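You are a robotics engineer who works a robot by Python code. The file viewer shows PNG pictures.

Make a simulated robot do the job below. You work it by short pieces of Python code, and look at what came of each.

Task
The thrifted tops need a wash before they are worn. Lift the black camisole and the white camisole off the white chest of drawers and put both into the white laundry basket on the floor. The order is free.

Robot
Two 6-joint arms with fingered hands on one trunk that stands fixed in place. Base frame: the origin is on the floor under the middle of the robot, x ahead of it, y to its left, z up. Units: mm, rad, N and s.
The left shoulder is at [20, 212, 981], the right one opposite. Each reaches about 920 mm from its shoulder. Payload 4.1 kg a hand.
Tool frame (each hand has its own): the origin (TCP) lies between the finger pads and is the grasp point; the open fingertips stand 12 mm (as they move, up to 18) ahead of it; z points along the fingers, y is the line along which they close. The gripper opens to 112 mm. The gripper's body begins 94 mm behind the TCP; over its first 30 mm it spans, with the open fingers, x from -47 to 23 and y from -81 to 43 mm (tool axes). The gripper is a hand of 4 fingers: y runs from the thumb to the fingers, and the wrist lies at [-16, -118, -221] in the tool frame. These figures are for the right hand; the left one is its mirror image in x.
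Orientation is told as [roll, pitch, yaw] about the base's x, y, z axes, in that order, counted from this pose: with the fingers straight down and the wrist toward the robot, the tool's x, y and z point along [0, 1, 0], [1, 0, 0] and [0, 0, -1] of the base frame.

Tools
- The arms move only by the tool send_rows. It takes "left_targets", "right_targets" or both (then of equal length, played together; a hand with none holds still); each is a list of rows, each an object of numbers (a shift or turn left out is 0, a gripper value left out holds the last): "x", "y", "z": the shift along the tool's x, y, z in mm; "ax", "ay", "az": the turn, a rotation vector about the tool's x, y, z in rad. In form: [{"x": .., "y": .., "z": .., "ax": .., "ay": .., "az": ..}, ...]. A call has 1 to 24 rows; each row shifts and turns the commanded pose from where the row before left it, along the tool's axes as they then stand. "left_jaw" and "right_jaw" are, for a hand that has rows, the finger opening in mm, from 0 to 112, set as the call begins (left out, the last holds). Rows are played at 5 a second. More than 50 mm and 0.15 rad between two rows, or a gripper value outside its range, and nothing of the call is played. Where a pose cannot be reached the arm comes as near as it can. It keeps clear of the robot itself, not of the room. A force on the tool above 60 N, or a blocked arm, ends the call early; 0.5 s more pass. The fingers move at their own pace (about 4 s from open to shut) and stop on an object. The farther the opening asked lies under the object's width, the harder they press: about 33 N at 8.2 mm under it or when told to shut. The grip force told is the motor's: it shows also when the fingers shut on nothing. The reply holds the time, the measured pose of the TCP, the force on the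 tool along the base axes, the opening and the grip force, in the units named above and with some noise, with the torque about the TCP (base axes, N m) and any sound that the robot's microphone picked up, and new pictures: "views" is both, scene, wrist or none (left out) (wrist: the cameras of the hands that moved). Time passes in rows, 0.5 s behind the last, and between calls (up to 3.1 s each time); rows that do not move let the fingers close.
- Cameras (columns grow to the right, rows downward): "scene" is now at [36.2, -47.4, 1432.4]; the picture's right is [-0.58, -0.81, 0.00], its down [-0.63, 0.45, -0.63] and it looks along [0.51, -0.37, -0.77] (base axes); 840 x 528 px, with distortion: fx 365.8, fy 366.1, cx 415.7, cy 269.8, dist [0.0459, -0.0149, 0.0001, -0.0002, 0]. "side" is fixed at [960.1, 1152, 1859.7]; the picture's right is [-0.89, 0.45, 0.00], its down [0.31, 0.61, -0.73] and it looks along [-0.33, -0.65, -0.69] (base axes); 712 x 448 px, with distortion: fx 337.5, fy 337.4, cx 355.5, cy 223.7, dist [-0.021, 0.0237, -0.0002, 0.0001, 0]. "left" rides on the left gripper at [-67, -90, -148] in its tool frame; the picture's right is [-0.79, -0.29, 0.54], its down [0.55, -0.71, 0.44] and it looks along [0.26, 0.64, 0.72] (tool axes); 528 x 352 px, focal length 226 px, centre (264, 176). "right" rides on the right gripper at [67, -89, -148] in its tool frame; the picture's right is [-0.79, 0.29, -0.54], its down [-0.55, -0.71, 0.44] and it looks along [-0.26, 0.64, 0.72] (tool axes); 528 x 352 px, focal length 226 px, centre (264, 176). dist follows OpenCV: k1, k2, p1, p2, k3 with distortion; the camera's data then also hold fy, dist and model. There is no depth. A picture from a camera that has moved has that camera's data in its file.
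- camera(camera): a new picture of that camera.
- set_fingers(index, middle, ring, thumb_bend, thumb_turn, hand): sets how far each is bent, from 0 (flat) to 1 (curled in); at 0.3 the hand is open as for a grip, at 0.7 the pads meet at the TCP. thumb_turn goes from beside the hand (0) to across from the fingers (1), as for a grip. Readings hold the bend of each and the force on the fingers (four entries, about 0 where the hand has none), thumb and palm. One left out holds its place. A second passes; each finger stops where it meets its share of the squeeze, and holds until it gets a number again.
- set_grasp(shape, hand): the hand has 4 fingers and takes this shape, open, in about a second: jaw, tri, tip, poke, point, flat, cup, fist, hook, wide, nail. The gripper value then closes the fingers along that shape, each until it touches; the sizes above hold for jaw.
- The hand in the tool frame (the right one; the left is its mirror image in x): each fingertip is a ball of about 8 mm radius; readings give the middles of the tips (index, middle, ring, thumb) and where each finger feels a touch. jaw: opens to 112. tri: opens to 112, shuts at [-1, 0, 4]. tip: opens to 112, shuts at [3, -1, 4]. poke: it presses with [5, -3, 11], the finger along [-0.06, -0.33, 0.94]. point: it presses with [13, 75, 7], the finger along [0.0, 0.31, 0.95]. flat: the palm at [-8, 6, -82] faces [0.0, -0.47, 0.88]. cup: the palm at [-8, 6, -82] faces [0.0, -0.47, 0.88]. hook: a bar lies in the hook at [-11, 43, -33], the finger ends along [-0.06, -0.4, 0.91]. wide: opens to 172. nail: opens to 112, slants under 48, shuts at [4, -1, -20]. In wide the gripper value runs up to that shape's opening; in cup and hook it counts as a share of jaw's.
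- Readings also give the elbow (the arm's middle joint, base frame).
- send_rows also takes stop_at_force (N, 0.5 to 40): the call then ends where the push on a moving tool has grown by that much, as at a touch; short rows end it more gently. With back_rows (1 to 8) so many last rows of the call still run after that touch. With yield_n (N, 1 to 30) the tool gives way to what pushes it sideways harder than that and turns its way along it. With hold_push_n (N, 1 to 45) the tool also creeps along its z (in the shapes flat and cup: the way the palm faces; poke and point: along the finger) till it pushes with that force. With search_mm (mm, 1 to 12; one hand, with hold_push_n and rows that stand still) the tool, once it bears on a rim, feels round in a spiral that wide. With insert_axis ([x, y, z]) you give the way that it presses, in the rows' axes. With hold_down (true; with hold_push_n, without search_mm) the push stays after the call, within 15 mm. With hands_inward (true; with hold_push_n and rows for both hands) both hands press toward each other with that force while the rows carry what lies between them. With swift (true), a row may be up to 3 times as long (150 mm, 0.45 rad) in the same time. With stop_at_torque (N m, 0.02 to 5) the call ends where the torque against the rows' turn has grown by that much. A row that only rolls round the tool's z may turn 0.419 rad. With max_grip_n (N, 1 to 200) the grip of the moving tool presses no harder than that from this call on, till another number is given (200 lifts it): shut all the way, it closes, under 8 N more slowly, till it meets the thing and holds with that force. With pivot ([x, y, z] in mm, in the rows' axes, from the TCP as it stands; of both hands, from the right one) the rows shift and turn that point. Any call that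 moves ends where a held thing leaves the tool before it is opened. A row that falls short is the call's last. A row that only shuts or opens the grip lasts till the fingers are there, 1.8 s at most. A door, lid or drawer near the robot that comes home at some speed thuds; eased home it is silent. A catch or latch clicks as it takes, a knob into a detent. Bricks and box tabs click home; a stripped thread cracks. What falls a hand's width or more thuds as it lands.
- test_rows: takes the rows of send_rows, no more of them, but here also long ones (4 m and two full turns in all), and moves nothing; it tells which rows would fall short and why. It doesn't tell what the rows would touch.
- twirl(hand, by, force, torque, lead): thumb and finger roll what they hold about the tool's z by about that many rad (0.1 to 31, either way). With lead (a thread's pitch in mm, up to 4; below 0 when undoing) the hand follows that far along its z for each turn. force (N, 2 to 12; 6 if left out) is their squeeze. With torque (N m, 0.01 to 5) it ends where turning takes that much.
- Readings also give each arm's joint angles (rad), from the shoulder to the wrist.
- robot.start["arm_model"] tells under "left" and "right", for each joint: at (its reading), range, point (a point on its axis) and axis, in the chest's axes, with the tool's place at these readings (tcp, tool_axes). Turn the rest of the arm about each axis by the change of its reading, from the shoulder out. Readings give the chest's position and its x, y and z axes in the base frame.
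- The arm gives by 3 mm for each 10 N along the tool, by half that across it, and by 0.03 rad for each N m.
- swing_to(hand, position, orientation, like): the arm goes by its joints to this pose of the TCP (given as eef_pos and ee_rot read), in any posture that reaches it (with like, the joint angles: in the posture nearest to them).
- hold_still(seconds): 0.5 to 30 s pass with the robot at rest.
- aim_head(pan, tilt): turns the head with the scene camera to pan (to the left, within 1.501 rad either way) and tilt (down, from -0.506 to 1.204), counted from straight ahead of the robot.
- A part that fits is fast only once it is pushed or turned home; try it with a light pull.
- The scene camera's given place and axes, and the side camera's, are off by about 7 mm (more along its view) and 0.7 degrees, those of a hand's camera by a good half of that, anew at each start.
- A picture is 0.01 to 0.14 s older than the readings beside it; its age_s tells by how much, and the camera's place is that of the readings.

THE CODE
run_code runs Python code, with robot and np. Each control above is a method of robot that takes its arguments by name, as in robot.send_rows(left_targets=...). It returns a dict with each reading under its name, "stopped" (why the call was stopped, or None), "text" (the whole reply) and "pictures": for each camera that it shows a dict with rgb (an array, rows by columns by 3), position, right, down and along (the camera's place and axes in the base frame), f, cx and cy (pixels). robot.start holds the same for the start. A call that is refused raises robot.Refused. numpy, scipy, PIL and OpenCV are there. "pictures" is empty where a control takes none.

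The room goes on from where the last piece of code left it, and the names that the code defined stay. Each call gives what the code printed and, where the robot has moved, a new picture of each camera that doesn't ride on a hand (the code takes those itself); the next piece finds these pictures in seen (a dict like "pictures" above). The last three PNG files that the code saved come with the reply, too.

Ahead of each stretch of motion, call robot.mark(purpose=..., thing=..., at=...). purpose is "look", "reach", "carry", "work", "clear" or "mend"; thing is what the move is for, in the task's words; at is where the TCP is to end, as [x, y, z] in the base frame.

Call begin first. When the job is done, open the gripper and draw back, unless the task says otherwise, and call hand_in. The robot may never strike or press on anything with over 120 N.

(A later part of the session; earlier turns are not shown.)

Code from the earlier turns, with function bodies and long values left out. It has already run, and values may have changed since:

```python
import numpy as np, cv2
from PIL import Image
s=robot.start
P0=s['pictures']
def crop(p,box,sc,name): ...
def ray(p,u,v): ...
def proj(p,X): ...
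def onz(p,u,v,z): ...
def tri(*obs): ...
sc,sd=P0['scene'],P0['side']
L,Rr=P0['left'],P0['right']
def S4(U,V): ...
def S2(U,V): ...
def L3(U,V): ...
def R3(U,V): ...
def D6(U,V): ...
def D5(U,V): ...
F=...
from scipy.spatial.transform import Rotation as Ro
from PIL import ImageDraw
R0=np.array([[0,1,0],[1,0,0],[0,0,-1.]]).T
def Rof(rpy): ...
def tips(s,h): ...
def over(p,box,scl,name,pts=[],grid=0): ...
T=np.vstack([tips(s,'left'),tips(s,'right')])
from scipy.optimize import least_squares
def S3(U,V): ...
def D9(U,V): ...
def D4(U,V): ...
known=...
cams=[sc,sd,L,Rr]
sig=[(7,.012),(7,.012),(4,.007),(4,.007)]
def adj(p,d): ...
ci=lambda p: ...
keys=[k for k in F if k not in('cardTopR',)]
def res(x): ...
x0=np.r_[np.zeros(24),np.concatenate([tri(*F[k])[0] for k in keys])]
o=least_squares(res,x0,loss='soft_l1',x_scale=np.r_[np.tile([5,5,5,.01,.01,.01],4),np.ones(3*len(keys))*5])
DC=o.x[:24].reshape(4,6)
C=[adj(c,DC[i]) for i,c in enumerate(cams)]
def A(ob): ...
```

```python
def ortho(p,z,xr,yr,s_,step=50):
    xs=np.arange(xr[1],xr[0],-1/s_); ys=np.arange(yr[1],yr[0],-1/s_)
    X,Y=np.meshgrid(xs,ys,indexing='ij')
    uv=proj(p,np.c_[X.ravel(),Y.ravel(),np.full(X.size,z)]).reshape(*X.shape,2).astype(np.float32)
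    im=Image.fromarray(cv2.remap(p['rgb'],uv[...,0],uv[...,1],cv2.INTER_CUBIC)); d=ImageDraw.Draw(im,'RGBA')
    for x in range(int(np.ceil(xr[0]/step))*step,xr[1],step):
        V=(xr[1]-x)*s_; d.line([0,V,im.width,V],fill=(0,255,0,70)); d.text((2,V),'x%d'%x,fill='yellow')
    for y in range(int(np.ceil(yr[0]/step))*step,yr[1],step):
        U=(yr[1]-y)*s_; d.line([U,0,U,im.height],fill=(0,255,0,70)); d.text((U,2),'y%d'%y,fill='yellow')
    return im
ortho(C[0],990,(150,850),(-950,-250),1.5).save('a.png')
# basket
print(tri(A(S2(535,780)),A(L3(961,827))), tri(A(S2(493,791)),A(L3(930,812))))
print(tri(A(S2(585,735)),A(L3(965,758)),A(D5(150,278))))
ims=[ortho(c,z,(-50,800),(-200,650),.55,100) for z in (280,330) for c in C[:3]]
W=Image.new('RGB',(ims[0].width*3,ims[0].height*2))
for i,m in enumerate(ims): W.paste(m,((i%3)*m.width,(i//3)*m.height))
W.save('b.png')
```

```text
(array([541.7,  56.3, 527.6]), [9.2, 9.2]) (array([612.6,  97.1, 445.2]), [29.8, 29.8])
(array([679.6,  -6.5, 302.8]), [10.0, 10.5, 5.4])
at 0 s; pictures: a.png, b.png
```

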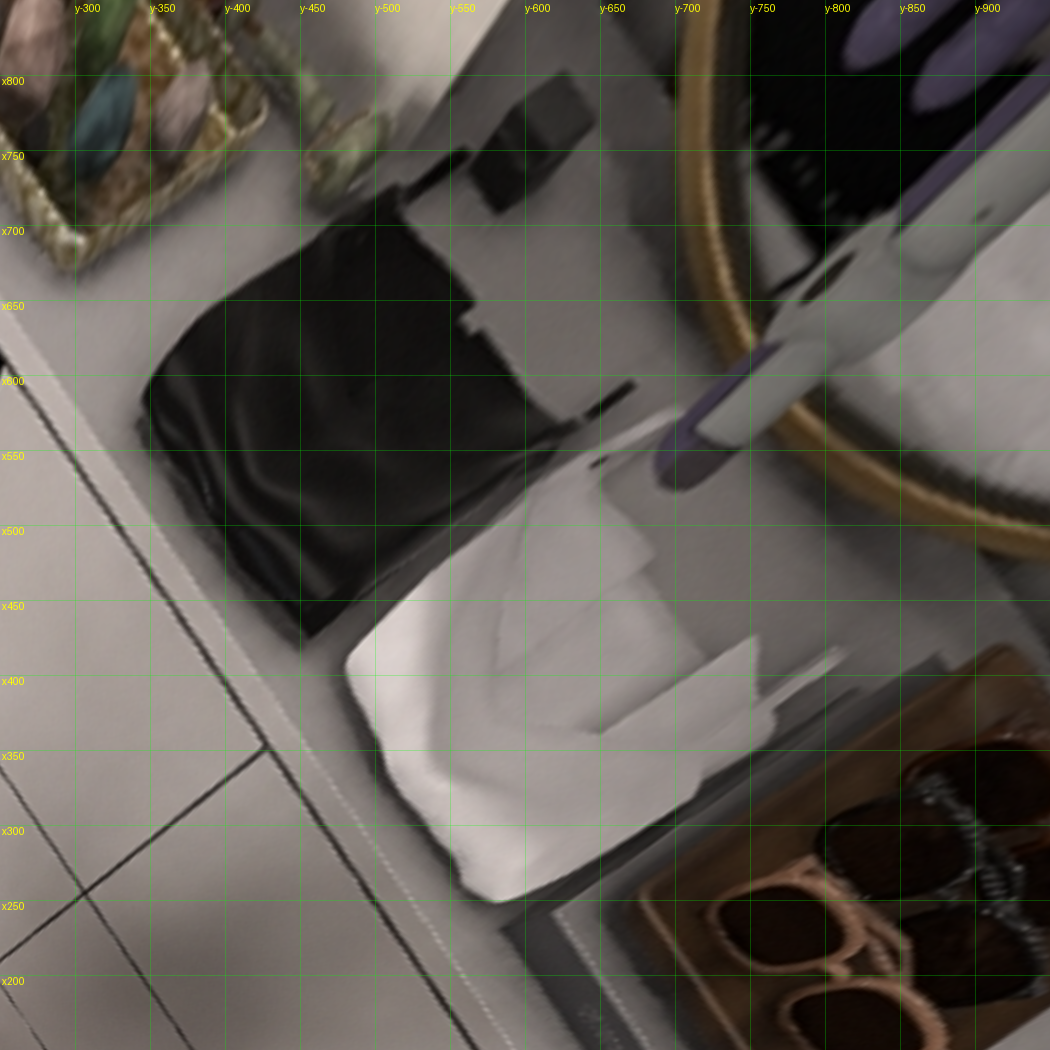

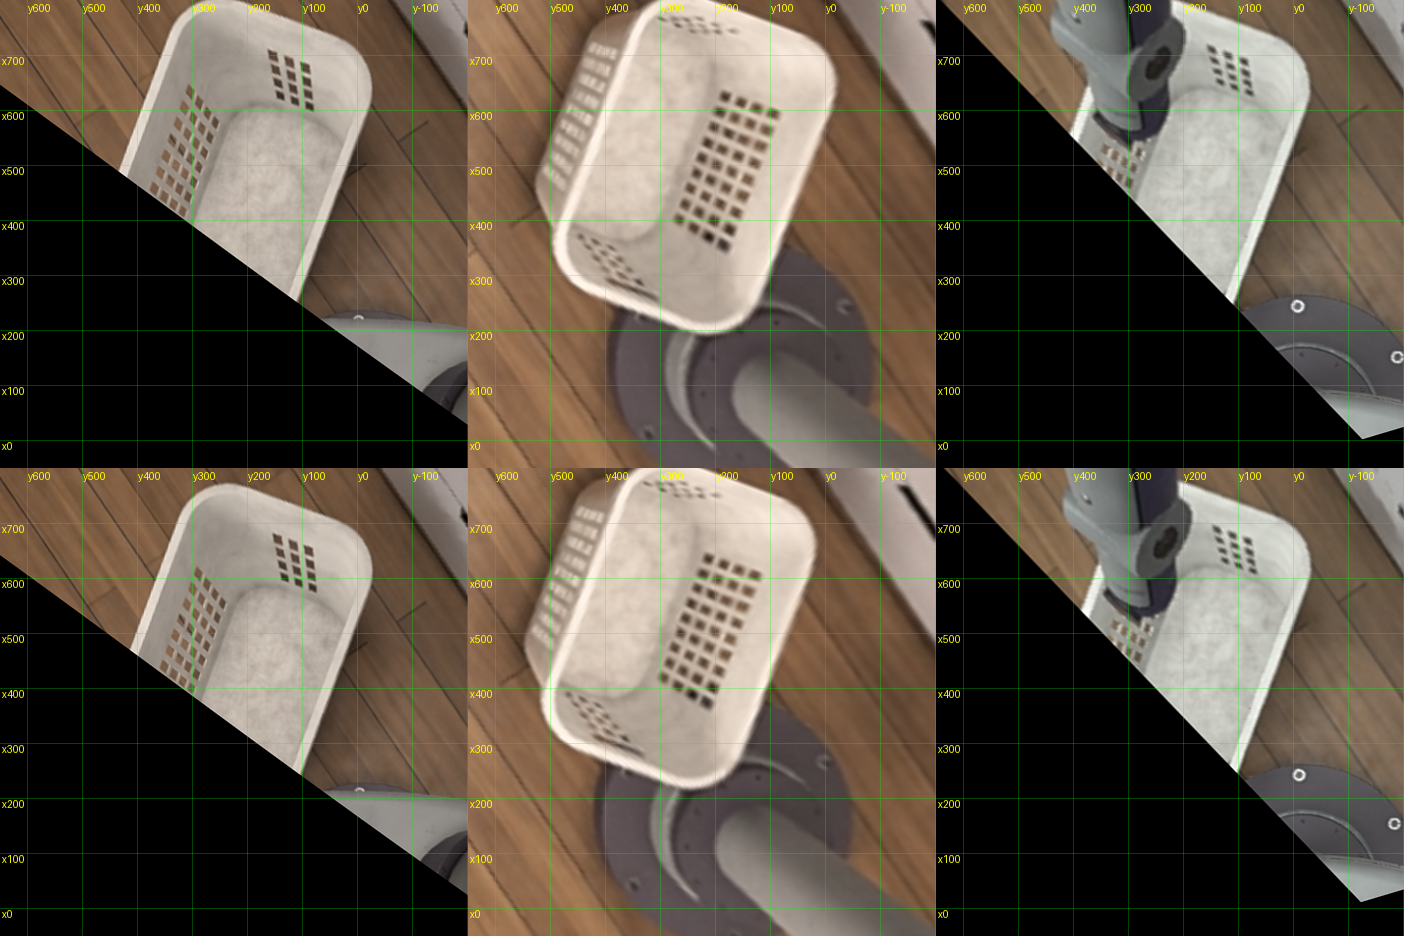

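```python
AM=s['arm_model']; CH=np.array([0,0,981.5])
IDX=[0,1,3,4,5,6]
def fk(h,q):
    m=AM[h]; Rm=np.eye(3); t=np.zeros(3); pts=[]
    for i in range(7):
        p=np.array(m['point'][i]); a=np.array(m['axis'][i])
        pts.append(Rm@p+t+CH)
        if i==2: continue
        Ri=Ro.from_rotvec(a/np.linalg.norm(a)*(q[i]-m['at'][i])).as_matrix()
        t=t+Rm@(p-Ri@p); Rm=Rm@Ri
    return Rm@np.array(m['tcp'])+t+CH, Rm@np.array(m['tool_axes']).T, np.array(pts)
def ik(h,p,Rm,q0):
    rg=np.array(AM[h]['range'])[IDX]
    def full(x): q=np.zeros(7); q[IDX]=x; return q
    def f(x):
        a,b,_=fk(h,full(x)); return np.r_[a-p,300*Ro.from_matrix(b@Rm.T).as_rotvec()]
    o=least_squares(f,np.clip(np.array(q0)[IDX],rg[:,0]+1e-4,rg[:,1]-1e-4),bounds=(rg[:,0],rg[:,1]))
    return full(o.x),np.linalg.norm(o.fun)
def spheres(h,q):
    p,Rm,J=fk(h,q); sg=1 if h=='right' else -1; out=[]
    def seg(a,b,r,n=8):
        for t in np.linspace(0,1,n): out.append(np.r_[a+(b-a)*t,r])
    tl=lambda x,y,z:p+Rm@np.array([sg*x,y,z])
    seg(J[1],J[3],60);seg(J[3],J[4],55,3);seg(J[4],J[5],48);seg(J[5],J[6],48,3);seg(J[6],tl(-10,-50,-130),42,4)
    seg(tl(-10,-50,-130),tl(-10,40,-85),40,4);seg(tl(12,50,-80),tl(12,63,4),13);seg(tl(-34,50,-80),tl(-34,63,4),13);seg(tl(0,-30,-100),tl(0,-64,2),15);seg(tl(67,-89,-148),tl(67,-89,-148),25,1)
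    return np.array(out)
def clr(a,b): return (np.linalg.norm(a[:,None,:3]-b[None,:,:3],axis=2)-a[:,None,3]-b[None,:,3]).min()
N=np.array([.566,-.824,0]); U=np.array([.824,.566,0]); E0=np.array([374.7,-456.3,975])
def dclr(a):
    d=-(a[:,:3]-E0)@N; z=a[:,2]-975
    return (np.where((d>0)&(z>0),np.hypot(d,z),np.maximum(d,z))-a[:,3]).min()
qL=np.array(s['left_joint angles']); qR=np.array(s['right_joint angles'])
SL=spheres('left',qL)
mast=np.array([[0,0,z,35] for z in range(850,1400,40)]+[[15,-15,1440,70]])
q=qR
for p,yaw in [((534,-448,985),-.97),((520,-430,1290),-.9),((470,-300,1250),-.6),((470,-220,1100),-.3),((480,-150,950),0),((490,-50,820),.2),((495,80,720),.4),((495,228,650),.6),((495,228,500),.6),((495,228,400),.6),((495,200,330),.6),((356,-570,985),-.97),((350,-550,1290),-.97)]:
    q,e=ik('right',np.array(p),Rof([0,0,yaw]),q); sp=spheres('right',q)
    print(p,yaw,q,round(e,1),'L',round(clr(sp,SL)),'mast',round(clr(sp,mast)),'dr',round(dclr(sp)),fk('right',q)[2][3].round())
```

```text
(534, -448, 985) -0.97 [ 0.094  0.321  0.     1.849 -1.232  0.844  1.629] 0.0 L 199 mast 118 dr -7 [ 171. -342. 1298.]
(520, -430, 1290) -0.9 [-0.228  0.553  0.     0.393 -0.928  1.726  0.66 ] 13.5 L 136 mast 118 dr 288 [ 241. -266. 1279.]
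(470, -300, 1250) -0.6 [-0.486  0.16   0.     1.314 -0.864  1.47   0.987] 0.0 L 94 mast 118 dr 258 [ 104. -294. 1336.]
(470, -220, 1100) -0.3 [-0.467  0.076  0.     1.977 -0.952  0.929  1.19 ] 0.0 L 20 mast 118 dr 127 [  78. -311. 1338.]
(480, -150, 950) 0 [-0.292  0.252  0.     2.342 -1.651  0.452  1.696] 0.0 L 61 mast 118 dr 116 [ 143. -298. 1324.]
(490, -50, 820) 0.2 [-0.233  0.644  0.     2.307 -2.481  0.498  2.369] 0.0 L 84 mast 118 dr 201 [ 266. -252. 1261.]
(495, 80, 720) 0.4 [-0.37   1.032  0.     2.053 -2.633  0.541  2.489] 0.0 L 43 mast 118 dr 257 [ 335. -152. 1173.]
(495, 228, 650) 0.6 [-0.556  1.367  0.     1.621 -2.514  0.391  2.358] 0.0 L 117 mast 102 dr 321 [ 336.  -41. 1086.]
(495, 228, 500) 0.6 [-0.448  1.733  0.     1.295 -2.697  0.417  2.44 ] 0.0 L 247 mast 101 dr 306 [346. -32. 945.]
(495, 228, 400) 0.6 [-0.38   2.041  0.     0.883 -2.674  0.32   2.343] 0.0 L 252 mast 97 dr 324 [313. -33. 833.]
(495, 200, 330) 0.6 [-0.266  2.059  0.     0.931 -2.862  0.367  2.432] 42.7 L 269 mast 105 dr 294 [321. -64. 815.]
(356, -570, 985) -0.97 [ 0.55  -0.04   0.     2.178 -1.302  0.489  1.398] 0.0 L 260 mast 118 dr -7 [  38. -350. 1328.]
(350, -550, 1290) -0.97 [ 0.04   0.04   0.     0.998 -0.813  1.547  0.635] 0.0 L 235 mast 118 dr 298 [  71. -341. 1329.]
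at 0 s; pictures: none, as the robot has not moved
```

```python
from scipy.interpolate import PchipInterpolator, CubicSpline
st=dict(s)
def upd(r):
    st.update({k:v for k,v in r.items() if k!='pictures'}); return r
def show(r,h='right'):
    print('t',r['clock'],'stopped',r['stopped'],{k[len(h)+1:]:v for k,v in r.items() if k.startswith(h)})
    for k in r:
        if 'sound' in k or 'heard' in k: print(k,r[k])
def path(h,wps,n,ease=True,start=None):
    W=np.array([np.r_[st[h+'_eef_pos'],st[h+'_ee_rot']] if start is None else start]+[np.array(w,float) for w in wps])
    d=np.r_[0,np.cumsum(np.maximum(np.linalg.norm(np.diff(W[:,:3],axis=0),axis=1),330*np.linalg.norm(np.diff(W[:,3:],axis=0),axis=1)))]
    f=PchipInterpolator(d,W)
    w=np.ones(n)
    if ease and n>=6: w[[0,-1]]=.35; w[[1,-2]]=.7
    return f(np.r_[0,np.cumsum(w)]/w.sum()*d[-1])
def rows(Pp):
    out=[]
    for a,b in zip(Pp[:-1],Pp[1:]):
        Ra,Rb=Rof(a[3:]),Rof(b[3:]); t=Ra.T@(b[:3]-a[:3]); w=Ro.from_matrix(Ra.T@Rb).as_rotvec()
        out.append(dict(zip(('x','y','z','ax','ay','az'),map(float,np.r_[t,w]))))
    return out
def sim(h,Pp,q,other=None,pr=True):
    Q=[]
    for i,p in enumerate(Pp):
        q,e=ik(h,p[:3],Rof(p[3:]),q); sp=spheres(h,q); Q.append(q)
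        if pr: print(p[:3].round(),p[3:].round(2),q[IDX].round(2),round(e,1),'oth',None if other is None else round(clr(sp,other)),'mast',round(clr(sp,mast)),'dr',round(dclr(sp)))
    return Q
def DP(u,d,z): return np.r_[(E0+u*U+d*N)[:2],z]
YAW=-.969
PL=path('left',[[365,130,1272,0,0,-.05],[345,310,1272,0,0,.4]],13)
QL=sim('left',PL,qL,spheres('right',qR))
SL2=spheres('left',QL[-1])
PR=path('right',[np.r_[DP(120,62,1150),0,0,-.9],np.r_[DP(144,82,1050),0,0,YAW]],13)
QR=sim('right',PR,qR,SL)
print(robot.test_rows(left_targets=rows(PL),right_targets=rows(PR))['text'])
Pc=path('right',[np.r_[DP(144,50,1150),0,0,YAW],np.r_[DP(150,-40,1260),0,0,-.85],[440,-180,1200,0,0,-.55],[460,30,980,0,0,-.2],[485,205,720,0,0,.15]],24,start=np.r_[DP(144,82,990),0,0,YAW])
Qc=sim('right',Pc,QR[-1],SL2)
for xy in [(495,228),(485,205),(450,220),(420,240)]:
  for yaw in (0,.2,.4,.6):
    for pit in (0,.15,.3):
        q=Qc[-1]; zz=None
        for z in range(520,250,-10):
            q2,e=ik('right',np.r_[xy,z],Rof([0,pit,yaw]),q)
            if e>.5: break
            q=q2;zz=z
        print(xy,yaw,pit,zz,q[IDX].round(2))
```

```text
0.   -0.02] [-0.93  0.    1.51 -0.7   1.46  0.81] 0.0 oth 274 mast 118 dr 527
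[ 364.  176. 1272.] [0.   0.   0.07] [-0.88 -0.03  1.53 -0.73  1.49  0.84] 0.0 oth 300 mast 118 dr 553
[ 362.  209. 1272.] [0.   0.   0.15] [-0.84 -0.07  1.54 -0.75  1.51  0.86] 0.0 oth 304 mast 118 dr 581
[ 359.  242. 1272.] [0.   0.   0.23] [-0.79 -0.1   1.55 -0.78  1.53  0.87] 0.0 oth 304 mast 118 dr 610
[ 354.  275. 1272.] [0.   0.   0.31] [-0.73 -0.14  1.56 -0.8   1.55  0.88] 0.0 oth 304 mast 118 dr 642
[ 348.  298. 1272.] [0.   0.   0.37] [-0.69 -0.16  1.56 -0.81  1.56  0.88] 0.0 oth 304 mast 118 dr 664
[ 345.  310. 1272.] [0.  0.  0.4] [-0.67 -0.17  1.56 -0.82  1.57  0.88] 0.0 oth 304 mast 118 dr 676
[ 306. -349. 1261.] [ 0.   -0.   -0.53] [-0.66 -0.28  1.67 -0.87  1.62  0.97] 0.0 oth 142 mast 118 dr 274
[ 319. -356. 1259.] [ 0.   -0.   -0.55] [-0.6  -0.26  1.65 -0.86  1.59  0.96] 0.0 oth 146 mast 118 dr 271
[ 344. -368. 1255.] [ 0.   -0.   -0.59] [-0.5  -0.2   1.61 -0.86  1.52  0.94] 0.0 oth 147 mast 118 dr 264
[ 377. -385. 1247.] [ 0.   -0.   -0.65] [-0.39 -0.12  1.55 -0.86  1.45  0.93] 0.0 oth 154 mast 118 dr 255
[ 408. -400. 1235.] [ 0.   -0.   -0.71] [-0.3  -0.05  1.51 -0.86  1.39  0.95] 0.0 oth 168 mast 118 dr 243
[ 435. -413. 1220.] [ 0.   -0.   -0.76] [-0.23  0.02  1.47 -0.87  1.34  0.97] 0.0 oth 184 mast 118 dr 228
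[ 459. -424. 1203.] [ 0.  -0.  -0.8] [-0.18  0.08  1.45 -0.88  1.3   1.01] 0.0 oth 189 mast 118 dr 211
[ 480. -432. 1185.] [ 0.   -0.   -0.84] [-0.14  0.14  1.44 -0.9   1.26  1.05] 0.0 oth 189 mast 118 dr 193
[ 498. -437. 1165.] [ 0.   -0.   -0.88] [-0.1   0.18  1.44 -0.91  1.22  1.1 ] 0.0 oth 191 mast 118 dr 173
[ 512. -440. 1145.] [ 0.    0.   -0.91] [-0.08  0.22  1.46 -0.94  1.19  1.16] 0.0 oth 193 mast 118 dr 153
[ 524. -441. 1118.] [ 0.    0.   -0.93] [-0.05  0.25  1.51 -0.97  1.14  1.23] 0.0 oth 192 mast 118 dr 126
[ 533. -442. 1086.] [ 0.    0.   -0.95] [-0.02  0.27  1.58 -1.01  1.07  1.32] 0.0 oth 191 mast 118 dr 94
[ 538. -442. 1062.] [ 0.    0.   -0.96] [-0.    0.29  1.63 -1.05  1.02  1.39] 0.0 oth 190 mast 118 dr 70
[ 540. -442. 1050.] [ 0.    0.   -0.97] [ 0.01  0.3   1.66 -1.07  1.    1.43] 0.0 oth 190 mast 118 dr 58
every row is in reach
left fingertips at the last pose, as now bent (base frame): [[408.0, 323.0, 1268.0], [400.0, 345.0, 1268.0], [391.0, 366.0, 1272.0], [286.0, 285.0, 1270.0]]
right fingertips at the last pose, as now bent (base frame): [[585.0, -487.0, 1045.0], [567.0, -501.0, 1045.0], [548.0, -514.0, 1049.0], [503.0, -389.0, 1047.0]]
[ 540. -442.  990.] [ 0.    0.   -0.97] [ 0.07  0.33  1.82 -1.21  0.86  1.61] 0.0 oth 304 mast 118 dr -2
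[ 539. -442. 1009.] [ 0.    0.   -0.97] [ 0.05  0.32  1.78 -1.16  0.9   1.56] 0.0 oth 304 mast 118 dr 17
[ 537. -439. 1045.] [ 0.    0.   -0.97] [ 0.01  0.3   1.69 -1.08  0.99  1.46] 0.0 oth 304 mast 118 dr 53
[ 531. -430. 1094.] [ 0.    0.   -0.97] [-0.06  0.27  1.57 -1.01  1.11  1.35] 0.0 oth 304 mast 118 dr 102
[ 524. -419. 1140.] [ 0.    0.   -0.97] [-0.13  0.26  1.45 -0.96  1.24  1.27] 0.0 oth 304 mast 118 dr 148
[ 512. -402. 1187.] [ 0.    0.   -0.96] [-0.21  0.26  1.31 -0.94  1.38  1.19] 0.0 oth 304 mast 118 dr 195
[ 494. -375. 1235.] [ 0.    0.   -0.91] [-0.32  0.26  1.18 -0.93  1.52  1.11] 0.0 oth 304 mast 118 dr 243
[ 477. -342. 1260.] [ 0.    0.   -0.86] [-0.42  0.24  1.16 -0.93  1.6   1.09] 0.0 oth 304 mast 118 dr 268
[ 463. -302. 1254.] [ 0.    0.   -0.78] [-0.51  0.19  1.29 -0.92  1.59  1.16] 0.0 oth 304 mast 118 dr 262
[ 450. -254. 1237.] [ 0.    0.   -0.69] [-0.61  0.15  1.45 -0.9   1.54  1.24] 0.0 oth 304 mast 118 dr 250
[ 442. -205. 1214.] [ 0.   0.  -0.6] [-0.7   0.14  1.59 -0.89  1.47  1.31] 0.0 oth 289 mast 118 dr 241
[ 440. -164. 1190.] [ 0.    0.   -0.52] [-0.75  0.15  1.68 -0.88  1.4   1.37] 0.0 oth 256 mast 118 dr 236
[ 442. -126. 1161.] [ 0.    0.   -0.46] [-0.79  0.19  1.76 -0.89  1.31  1.43] 0.0 oth 234 mast 118 dr 231
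[ 445.  -90. 1127.] [ 0.   0.  -0.4] [-0.81  0.23  1.85 -0.91  1.21  1.5 ] 0.0 oth 212 mast 117 dr 228
[ 449.  -56. 1089.] [ 0.    0.   -0.35] [-0.82  0.29  1.93 -0.96  1.11  1.59] 0.0 oth 199 mast 116 dr 230
[ 453.  -24. 1048.] [ 0.    0.   -0.29] [-0.82  0.36  1.99 -1.02  1.    1.68] 0.0 oth 197 mast 118 dr 238
[ 457.    8. 1008.] [ 0.    0.   -0.24] [-0.82  0.45  2.04 -1.11  0.91  1.78] 0.0 oth 203 mast 116 dr 255
[461.  39. 969.] [ 0.    0.   -0.18] [-0.82  0.54  2.06 -1.22  0.83  1.88] 0.0 oth 197 mast 113 dr 277
[465.  68. 930.] [ 0.    0.   -0.13] [-0.81  0.64  2.07 -1.34  0.76  1.99] 0.0 oth 192 mast 108 dr 301
[468.  98. 890.] [ 0.    0.   -0.07] [-0.8   0.74  2.06 -1.47  0.71  2.1 ] 0.0 oth 196 mast 104 dr 324
[472. 126. 850.] [ 0.    0.   -0.02] [-0.78  0.85  2.03 -1.61  0.68  2.2 ] 0.0 oth 207 mast 99 dr 342
[476. 153. 808.] [0.   0.   0.04] [-0.76  0.96  1.97 -1.74  0.65  2.28] 0.0 oth 218 mast 95 dr 342
[481. 179. 765.] [0.   0.   0.09] [-0.75  1.08  1.9  -1.85  0.63  2.34] 0.0 oth 230 mast 92 dr 342
[484. 196. 735.] [0.   0.   0.13] [-0.74  1.17  1.83 -1.91  0.62  2.36] 0.0 oth 234 mast 91 dr 342
[485. 205. 720.] [0.   0.   0.15] [-0.73  1.21  1.8  -1.94  0.62  2.37] 0.0 oth 237 mast 90 dr 342
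(495, 228) 0 0 420 [-0.62  2.05  0.93 -1.91  0.65  2.36]
(495, 228) 0 0.15 430 [-0.64  2.02  0.86 -1.53  0.55  2.01]
(495, 228) 0 0.3 450 [-0.69  2.06  0.58 -0.9   0.64  1.4 ]
(495, 228) 0.2 0 410 [-0.53  2.04  0.96 -2.18  0.57  2.37]
(495, 228) 0.2 0.15 420 [-0.58  2.02  0.89 -1.73  0.45  1.96]
(495, 228) 0.2 0.3 450 [-0.67  2.02  0.67 -0.93  0.54  1.24]
(495, 228) 0.4 0 400 [-0.45  2.05  0.92 -2.42  0.46  2.34]
(495, 228) 0.4 0.15 410 [-0.52  2.04  0.87 -1.85  0.35  1.85]
(495, 228) 0.4 0.3 450 [-0.65  2.01  0.67 -0.86  0.47  0.98]
(495, 228) 0.6 0 400 [-0.38  2.04  0.88 -2.67  0.32  2.34]
(495, 228) 0.6 0.15 410 [-0.48  2.02  0.87 -1.95  0.24  1.72]
(495, 228) 0.6 0.3 450 [-0.65  2.04  0.58 -0.67  0.48  0.59]
(485, 205) 0 0 400 [-0.56  2.05  1.01 -2.07  0.68  2.49]
(485, 205) 0 0.15 400 [-0.57  2.04  0.92 -1.74  0.55  2.18]
(485, 205) 0 0.3 420 [-0.62  2.02  0.8  -1.17  0.52  1.66]
(485, 205) 0.2 0 390 [-0.47  2.05  1.01 -2.33  0.6   2.47]
(485, 205) 0.2 0.15 390 [-0.51  2.05  0.92 -1.94  0.46  2.12]
(485, 205) 0.2 0.3 410 [-0.6   2.05  0.76 -1.17  0.45  1.44]
(485, 205) 0.4 0 390 [-0.39  2.03  1.02 -2.57  0.51  2.45]
(485, 205) 0.4 0.15 390 [-0.45  2.03  0.94 -2.12  0.36  2.06]
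(485, 205) 0.4 0.3 410 [-0.58  2.04  0.77 -1.14  0.38  1.21]
(485, 205) 0.6 0 380 [-0.32  2.05  0.92 -2.82  0.36  2.43]
(485, 205) 0.6 0.15 390 [-0.4   2.03  0.92 -2.25  0.26  1.95]
(485, 205) 0.6 0.3 410 [-0.58  2.06  0.7  -0.92  0.35  0.8 ]
(450, 220) 0 0 400 [-0.63  2.04  1.09 -2.07  0.72  2.58]
(450, 220) 0 0.15 390 [-0.63  2.06  0.98 -1.8   0.57  2.3 ]
(450, 220) 0 0.3 400 [-0.66  2.06  0.85 -1.28  0.5   1.82]
(450, 220) 0.2 0 390 [-0.54  2.04  1.1  -2.33  0.66  2.56]
(450, 220) 0.2 0.15 390 [-0.56  2.03  1.03 -2.03  0.5   2.29]
(450, 220) 0.2 0.3 400 [-0.63  2.04  0.9  -1.4   0.42  1.72]
(450, 220) 0.4 0 380 [-0.45  2.05  1.06 -2.57  0.57  2.51]
(450, 220) 0.4 0.15 380 [-0.49  2.05  0.99 -2.2   0.41  2.2 ]
(450, 220) 0.4 0.3 400 [-0.6   2.02  0.92 -1.46  0.35  1.57]
(450, 220) 0.6 0 380 [-0.38  2.04  1.03 -2.81  0.45  2.49]
(450, 220) 0.6 0.15 380 [-0.44  2.04  0.97 -2.36  0.31  2.12]
(450, 220) 0.6 0.3 400 [-0.58  2.02  0.91 -1.41  0.28  1.32]
(420, 240) 0 0 400 [-0.73  2.05  1.11 -2.01  0.73  2.62]
(420, 240) 0 0.15 400 [-0.71  2.03  1.06 -1.79  0.58  2.39]
(420, 240) 0 0.3 400 [-0.73  2.06  0.9  -1.31  0.5   1.93]
(420, 240) 0.2 0 390 [-0.63  2.05  1.12 -2.28  0.68  2.61]
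(420, 240) 0.2 0.15 390 [-0.64  2.04  1.06 -2.01  0.52  2.35]
(420, 240) 0.2 0.3 400 [-0.69  2.03  0.96 -1.46  0.43  1.85]
(420, 240) 0.4 0 390 [-0.54  2.03  1.15 -2.53  0.62  2.58]
(420, 240) 0.4 0.15 380 [-0.57  2.06  1.03 -2.2   0.44  2.28]
(420, 240) 0.4 0.3 390 [-0.66  2.06  0.92 -1.49  0.36  1.66]
(420, 240) 0.6 0 380 [-0.46  2.05  1.08 -2.77  0.51  2.53]
(420, 240) 0.6 0.15 380 [-0.51  2.05  1.02 -2.38  0.35  2.21]
(420, 240) 0.6 0.3 390 [-0.64  2.05  0.92 -1.5   0.29  1.46]
at 0 s; pictures: scene, side
```

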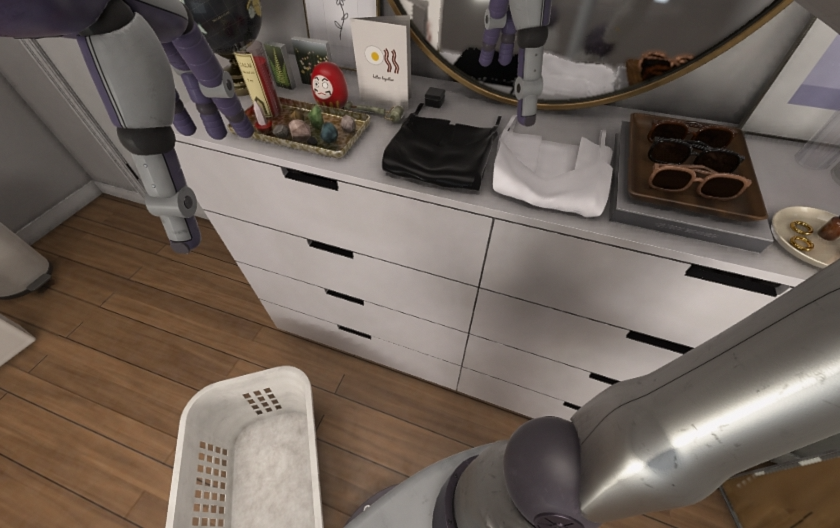

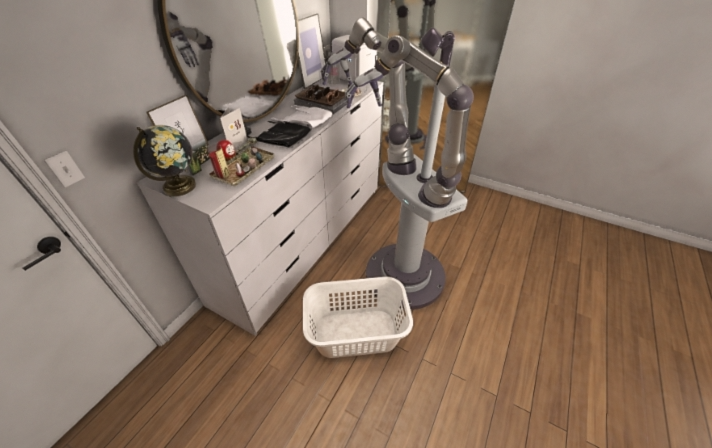

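```python
PL=path('left',[[362,110,1272,0,0,-.1],[355,270,1272,0,0,.3]],12)
PR=path('right',[np.r_[DP(120,62,1150),0,0,-.9],np.r_[DP(144,82,1040),0,0,YAW]],12)
robot.mark(purpose='reach',thing='black camisole',at=[float(v) for v in DP(144,82,988).round()])
r=upd(robot.send_rows(left_targets=rows(PL),right_targets=rows(PR),right_jaw=100,views='both'))
print(r['text'])
P1=r['pictures']; print(P1.keys())
T1=tips(st,'right'); Tz=T1.copy(); Tz[:,2]=978
Rs={'left':Rof(s['left_ee_rot']),'right':Rof(s['right_ee_rot'])}
def fix(name,p):
    if name=='scene': return adj(p,DC[0])
    if name=='side': return adj(p,DC[1])
    d=DC[2 if name=='left' else 3]; M=Rof(st[name+'_ee_rot'])@Rs[name].T
    return adj(p,np.r_[M@d[:3],M@d[3:]])
r1=fix('right',P1['right'])
over(r1,(0,0,528,352),3,'a.png',np.vstack([T1,Tz]))
over(fix('scene',P1['scene']),(330,40,630,250),4,'b.png',np.vstack([T1,Tz]))
over(fix('side',P1['side']),(220,60,400,180),6,'c.png',np.vstack([T1,Tz]))
```

```text
clock: 2.9
left_eef_pos: [355.6, 269.3, 1271.4]
left_ee_rot: [-0.005, 0.0, 0.296]
left_ft_force: [0.2, -0.5, -0.9]
left_torque: [-0.02, 0.0, 0.0]
left_width: 111.5
left_finger_force: 0.0
left_shape: jaw
left_bend: [0.3, 0.3, 0.3, 0.3, 0.97]
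left_finger forces: [0.1, 0.0, 0.1, 0.0, 0.1, 0.0]
left_fingertips: [[-11.0, 63.0, 3.7], [10.9, 63.7, 4.4], [34.4, 64.2, 0.5], [-0.5, -64.4, 2.0]]
left_joint angles: [-0.737, -0.131, 0.0, 1.553, -0.789, 1.538, 0.869]
left_elbow: [10.8, 347.7, 1327.5]
right_eef_pos: [538.7, -442.3, 1038.0]
right_ee_rot: [-0.001, 0.004, -0.967]
right_ft_force: [-0.4, 0.4, -0.9]
right_torque: [-0.01, 0.0, 0.0]
right_width: 98.9
right_finger_force: 0.1
right_shape: jaw
right_bend: [0.34, 0.34, 0.34, 0.35, 0.98]
right_finger forces: [0.0, 0.0, 0.0, 0.1, 0.1, 0.0]
right_fingertips: [[10.8, 56.7, 3.6], [-11.0, 58.0, 3.9], [-34.0, 57.5, -0.1], [-0.4, -58.6, 2.2]]
right_joint angles: [0.019, 0.304, 0.0, 1.696, -1.091, 0.972, 1.459]
right_elbow: [163.5, -334.0, 1304.0]
left joints allow a turn about the tool's z of: [1.571, -0.873]
right joints allow a turn about the tool's z of: [1.222, -2.094]
chest position: [0.2, 0.1, 981.8]
chest axes: [[1.0, 0.0, 0.0], [0.0, 1.0, 0.0], [0.0, 0.0, 1.0]]
head pan, tilt: [-0.621, 0.887]
dict_keys(['scene', 'right', 'left'])
Traceback (most recent call last):
  File "code9", line 18, in <module>
    over(fix('side',P1['side']),(220,60,400,180),6,'c.png',np.vstack([T1,Tz]))
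                    ~~^^^^^^^^
KeyError: 'side'
at 3 s; pictures: scene, side, a.png, b.png
```

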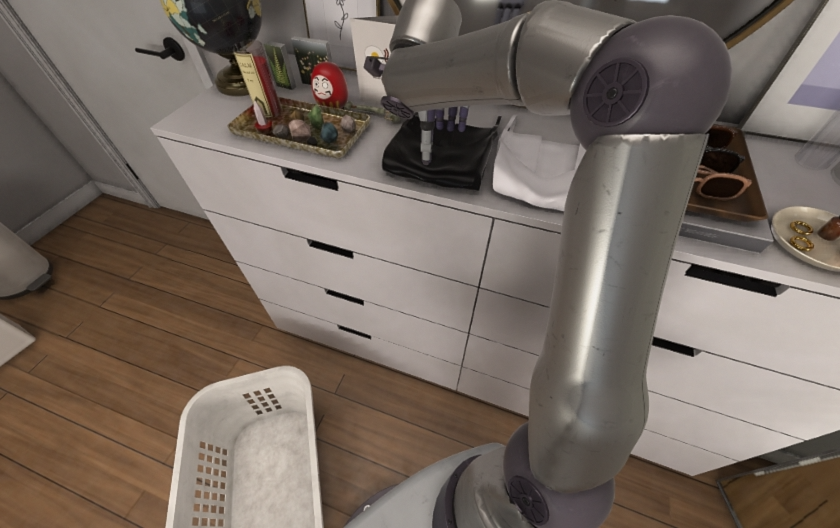

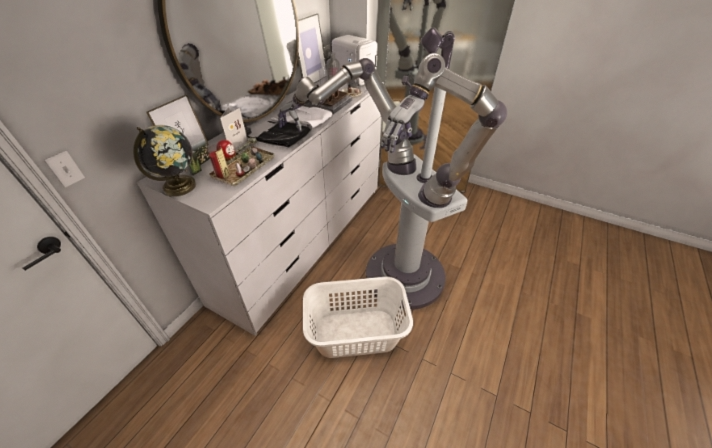

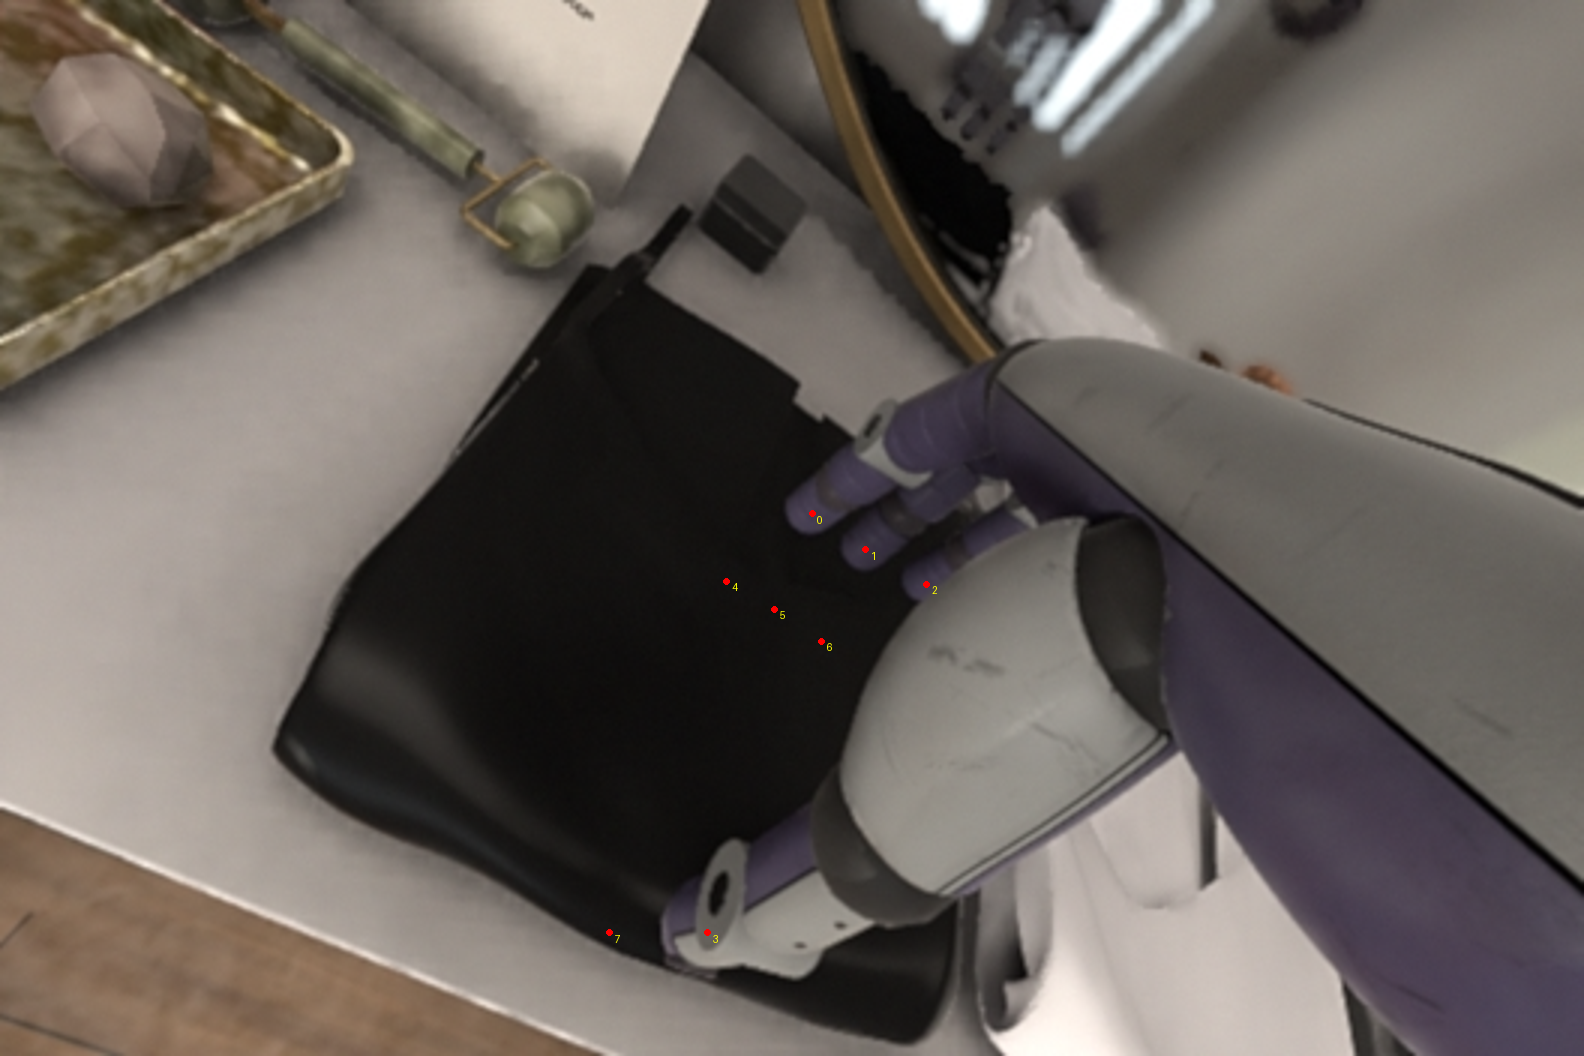

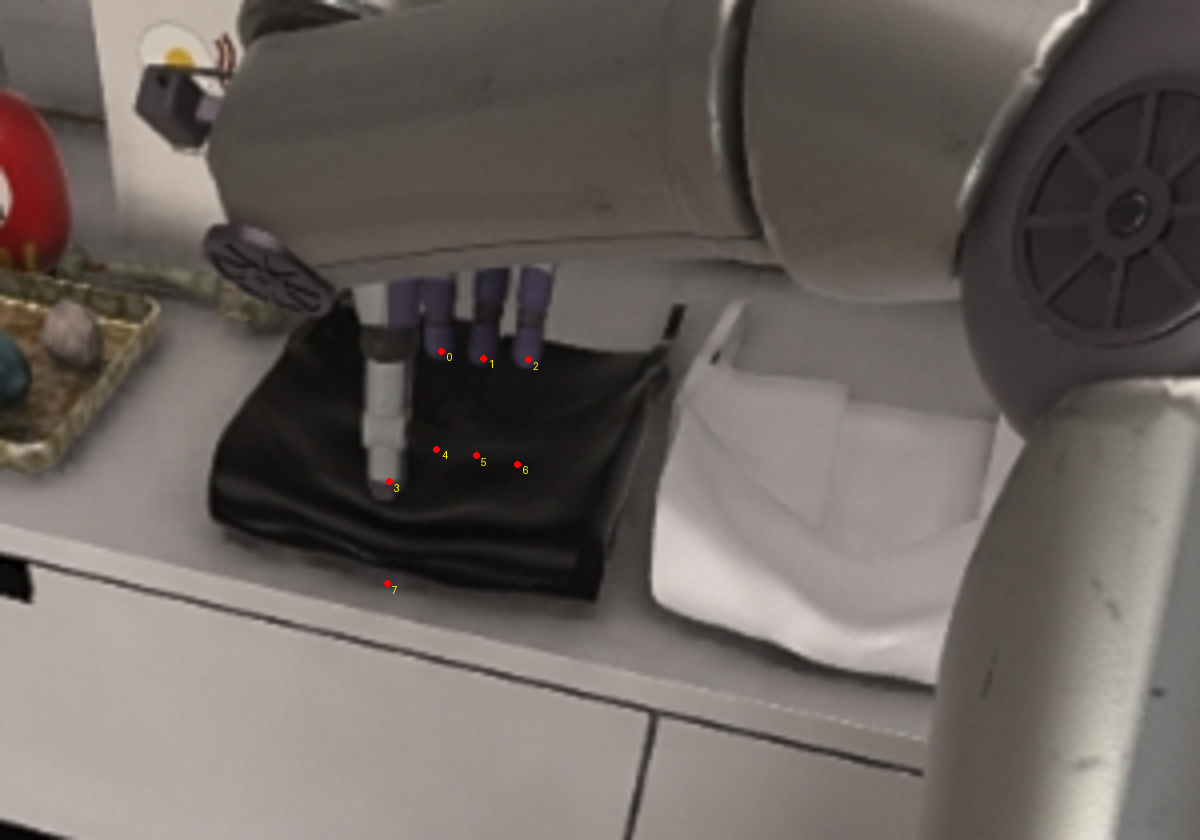

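```python
def ud(X): X=np.array(X); return np.array([(X-E0)@U,(X-E0)@N,X[2]]).round(1)
W3=lambda p,U_,V_:(p,U_/3-.33,V_/3-.33)
for nm,px,obs in [('strapL',(686,208),F['strapL']),('notch',(809,408),F['notch']),('FL',(275,748),F['blkFL'])]:
    X,e=tri(W3(r1,*px),*[A(o_) for o_ in obs]); print(nm,ud(X),e)
X,e=tri(W3(r1,759,274),A(S4(320,151)),A(R3(785,350)));print('cube base',ud(X),e)
for z in (970,975,980):
    print(z,[ud(onz(*W3(r1,*px),z)) for px in [(0,803),(610,1055)]], ud(onz(*A(S4(800,632)),z)))
for z in (985,995): print(z,[ud(onz(*W3(r1,*px),z)) for px in [(430,850),(600,945),(700,978),(900,1043)]])
crop(P1['left'],(0,0,528,352),2,'a.png')
im=(255*(P1['right']['rgb']/255.)**.5).astype(np.uint8); Image.fromarray(im).resize((1056,704)).save('b.png')
```

```text
strapL [251.2 300.8 985.9] [1.3, 1.4, 0.2, 1.0]
notch [154.7 237.1 987.3] [1.4, 1.6, 1.0, 1.2]
FL [236.3  28.5 989.5] [2.5, 1.5, 0.6, 2.0, 1.6]
cube base [206.7 310.  979.5] [3.2, 1.1, 2.2]
970 [array([271.4,  -0.4, 970. ]), array([126.6,  -0.6, 970. ])] [-116.9   -0.4  970. ]
975 [array([270. ,  -0.5, 975. ]), array([128.6,  -0.6, 975. ])] [-116.1   -6.   975. ]
980 [array([268.6,  -0.5, 980. ]), array([130.6,  -0.7, 980. ])] [-115.3  -11.6  980. ]
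985 [array([194.5,  21.6, 985. ]), array([145.9,  18.5, 985. ]), array([116.3,  21.1, 985. ]), array([ 46.2,  27.5, 985. ])]
995 [array([195.4,  20.4, 995. ]), array([149.2,  17.5, 995. ]), array([121.1,  19.9, 995. ]), array([ 54.6,  26. , 995. ])]
at 3 s; pictures: a.png, b.png
```

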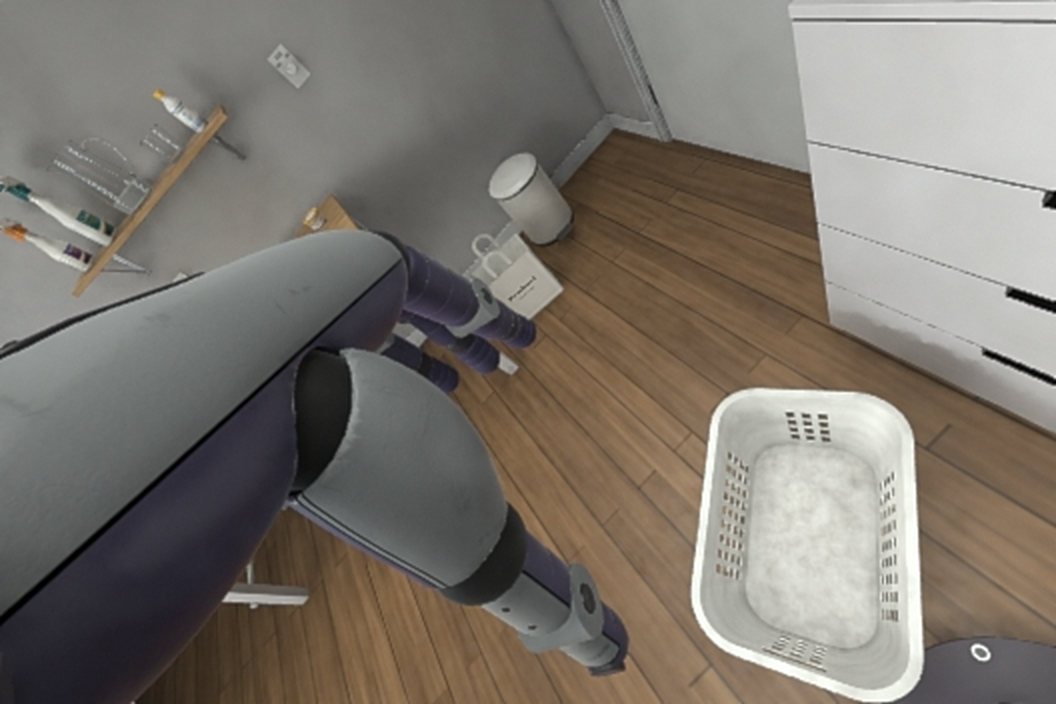

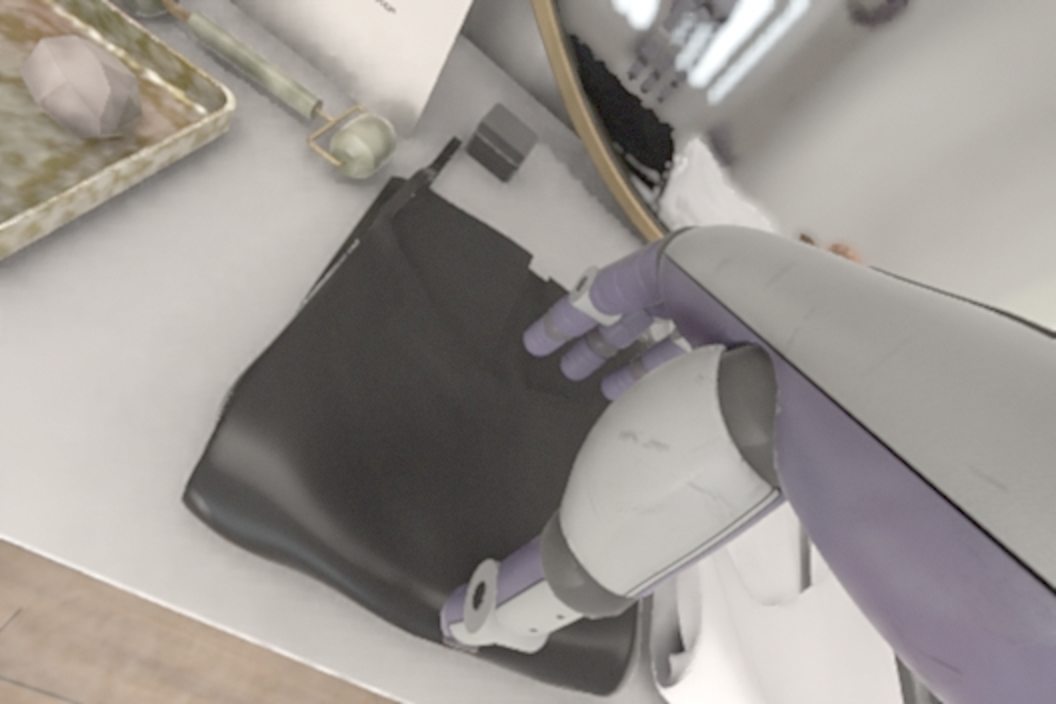

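```python
r=upd(robot.send_rows(right_targets=[dict(y=-7,z=8),dict(y=-4,z=10)]+[dict(z=5)]*8,stop_at_force=4,views='wrist'))
print(r['text'])
over(fix('right',r['pictures']['right']),(0,0,528,352),2,'a.png',tips(st,'right'))
```

```text
clock: 5.9
left_eef_pos: [355.6, 269.0, 1271.3]
left_ee_rot: [-0.004, 0.0, 0.294]
left_ft_force: [-0.9, 0.1, -0.1]
left_torque: [0.0, -0.01, -0.03]
left_width: 111.5
left_finger_force: 0.1
left_shape: jaw
left_bend: [0.3, 0.3, 0.3, 0.3, 0.97]
left_finger forces: [0.0, 0.1, 0.0, 0.0, 0.0, 0.1]
left_fingertips: [[-11.0, 63.0, 3.7], [10.9, 63.7, 4.4], [34.4, 64.2, 0.5], [-0.5, -64.4, 2.0]]
left_joint angles: [-0.738, -0.129, 0.0, 1.555, -0.791, 1.539, 0.869]
left_elbow: [10.8, 347.7, 1327.5]
right_eef_pos: [535.0, -433.0, 990.2]
right_ee_rot: [-0.002, -0.002, -0.97]
right_ft_force: [0.6, 0.4, 2.0]
right_torque: [-0.09, -0.05, -0.01]
right_width: 98.6
right_finger_force: 0.0
right_shape: jaw
right_bend: [0.34, 0.34, 0.34, 0.35, 0.98]
right_finger forces: [0.0, 0.0, 0.1, 0.1, 0.0, 0.0]
right_fingertips: [[10.1, 57.8, 3.9], [-11.0, 58.0, 3.9], [-34.0, 57.5, -0.1], [-0.4, -58.6, 2.2]]
right_joint angles: [0.052, 0.316, 0.0, 1.854, -1.218, 0.878, 1.641]
right_elbow: [168.0, -339.7, 1298.9]
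right joints allow a turn about the tool's z of: [1.396, -0.698]
chest position: [0.2, 0.1, 981.8]
chest axes: [[1.0, 0.0, 0.0], [0.0, 1.0, 0.0], [0.0, 0.0, 1.0]]
head pan, tilt: [-0.621, 0.887]
stopped in row 10 (right hand): the force on the tool changed by as much as was asked; the commanded pose now lies on the row's line, as far along as the tool got
at 6 s; pictures: scene, side, a.png
```

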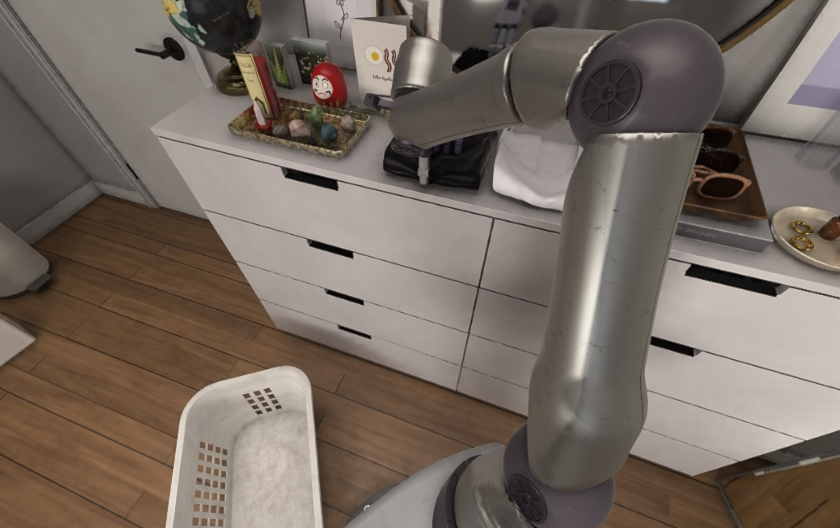

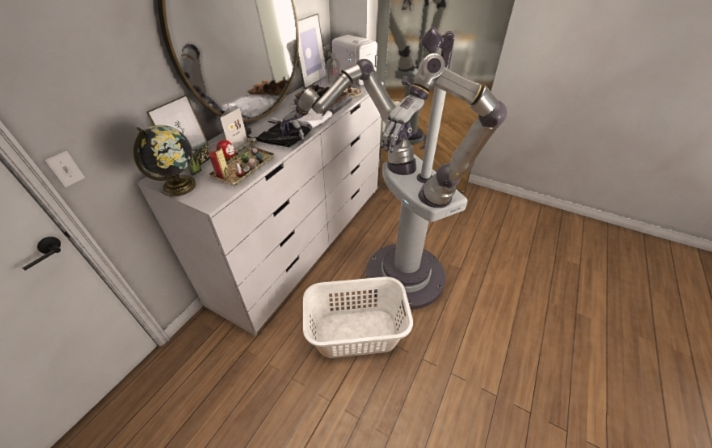

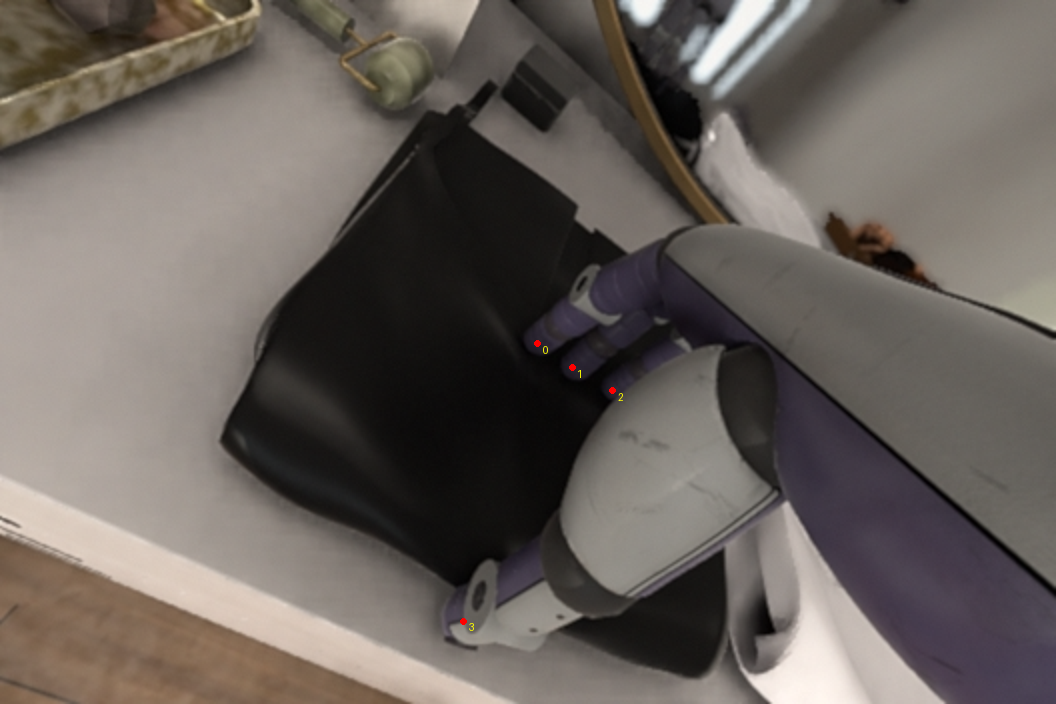

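```python
r=upd(robot.send_rows(right_targets=[{}]*16,right_jaw=0,hold_push_n=3,views='wrist'))
show(r); print(r['text'].split('head pan')[1])
over(fix('right',r['pictures']['right']),(0,0,528,352),2,'a.png',tips(st,'right'))
```

```text
t 13.4 stopped None {'eef_pos': [534.5, -433.3, 994.1], 'ee_rot': [-0.003, 0.001, -0.967], 'ft_force': [-0.5, 0.7, 2.2], 'mean force': [0.14, -0.17, 3.0], 'torque': [-0.03, 0.02, 0.0], 'width': 0.0, 'finger_force': 33.5, 'shape': 'jaw', 'bend': [0.7, 0.71, 0.71, 0.67, 1.0], 'finger forces': [0.1, 0.1, 0.0, 0.1, 0.1, 0.0], 'fingertips': [[6.5, 6.4, 5.9], [-10.5, 5.1, 4.6], [-28.8, 2.7, 1.4], [1.1, -14.0, 3.9]], 'joint angles': [0.051, 0.314, 0.0, 1.848, -1.208, 0.881, 1.628], 'elbow': [168.0, -335.9, 1298.7], "joints allow a turn about the tool's z of": [1.396, -0.698]}
, tilt: [-0.621, 0.887]
at 13 s; pictures: scene, side, a.png
```

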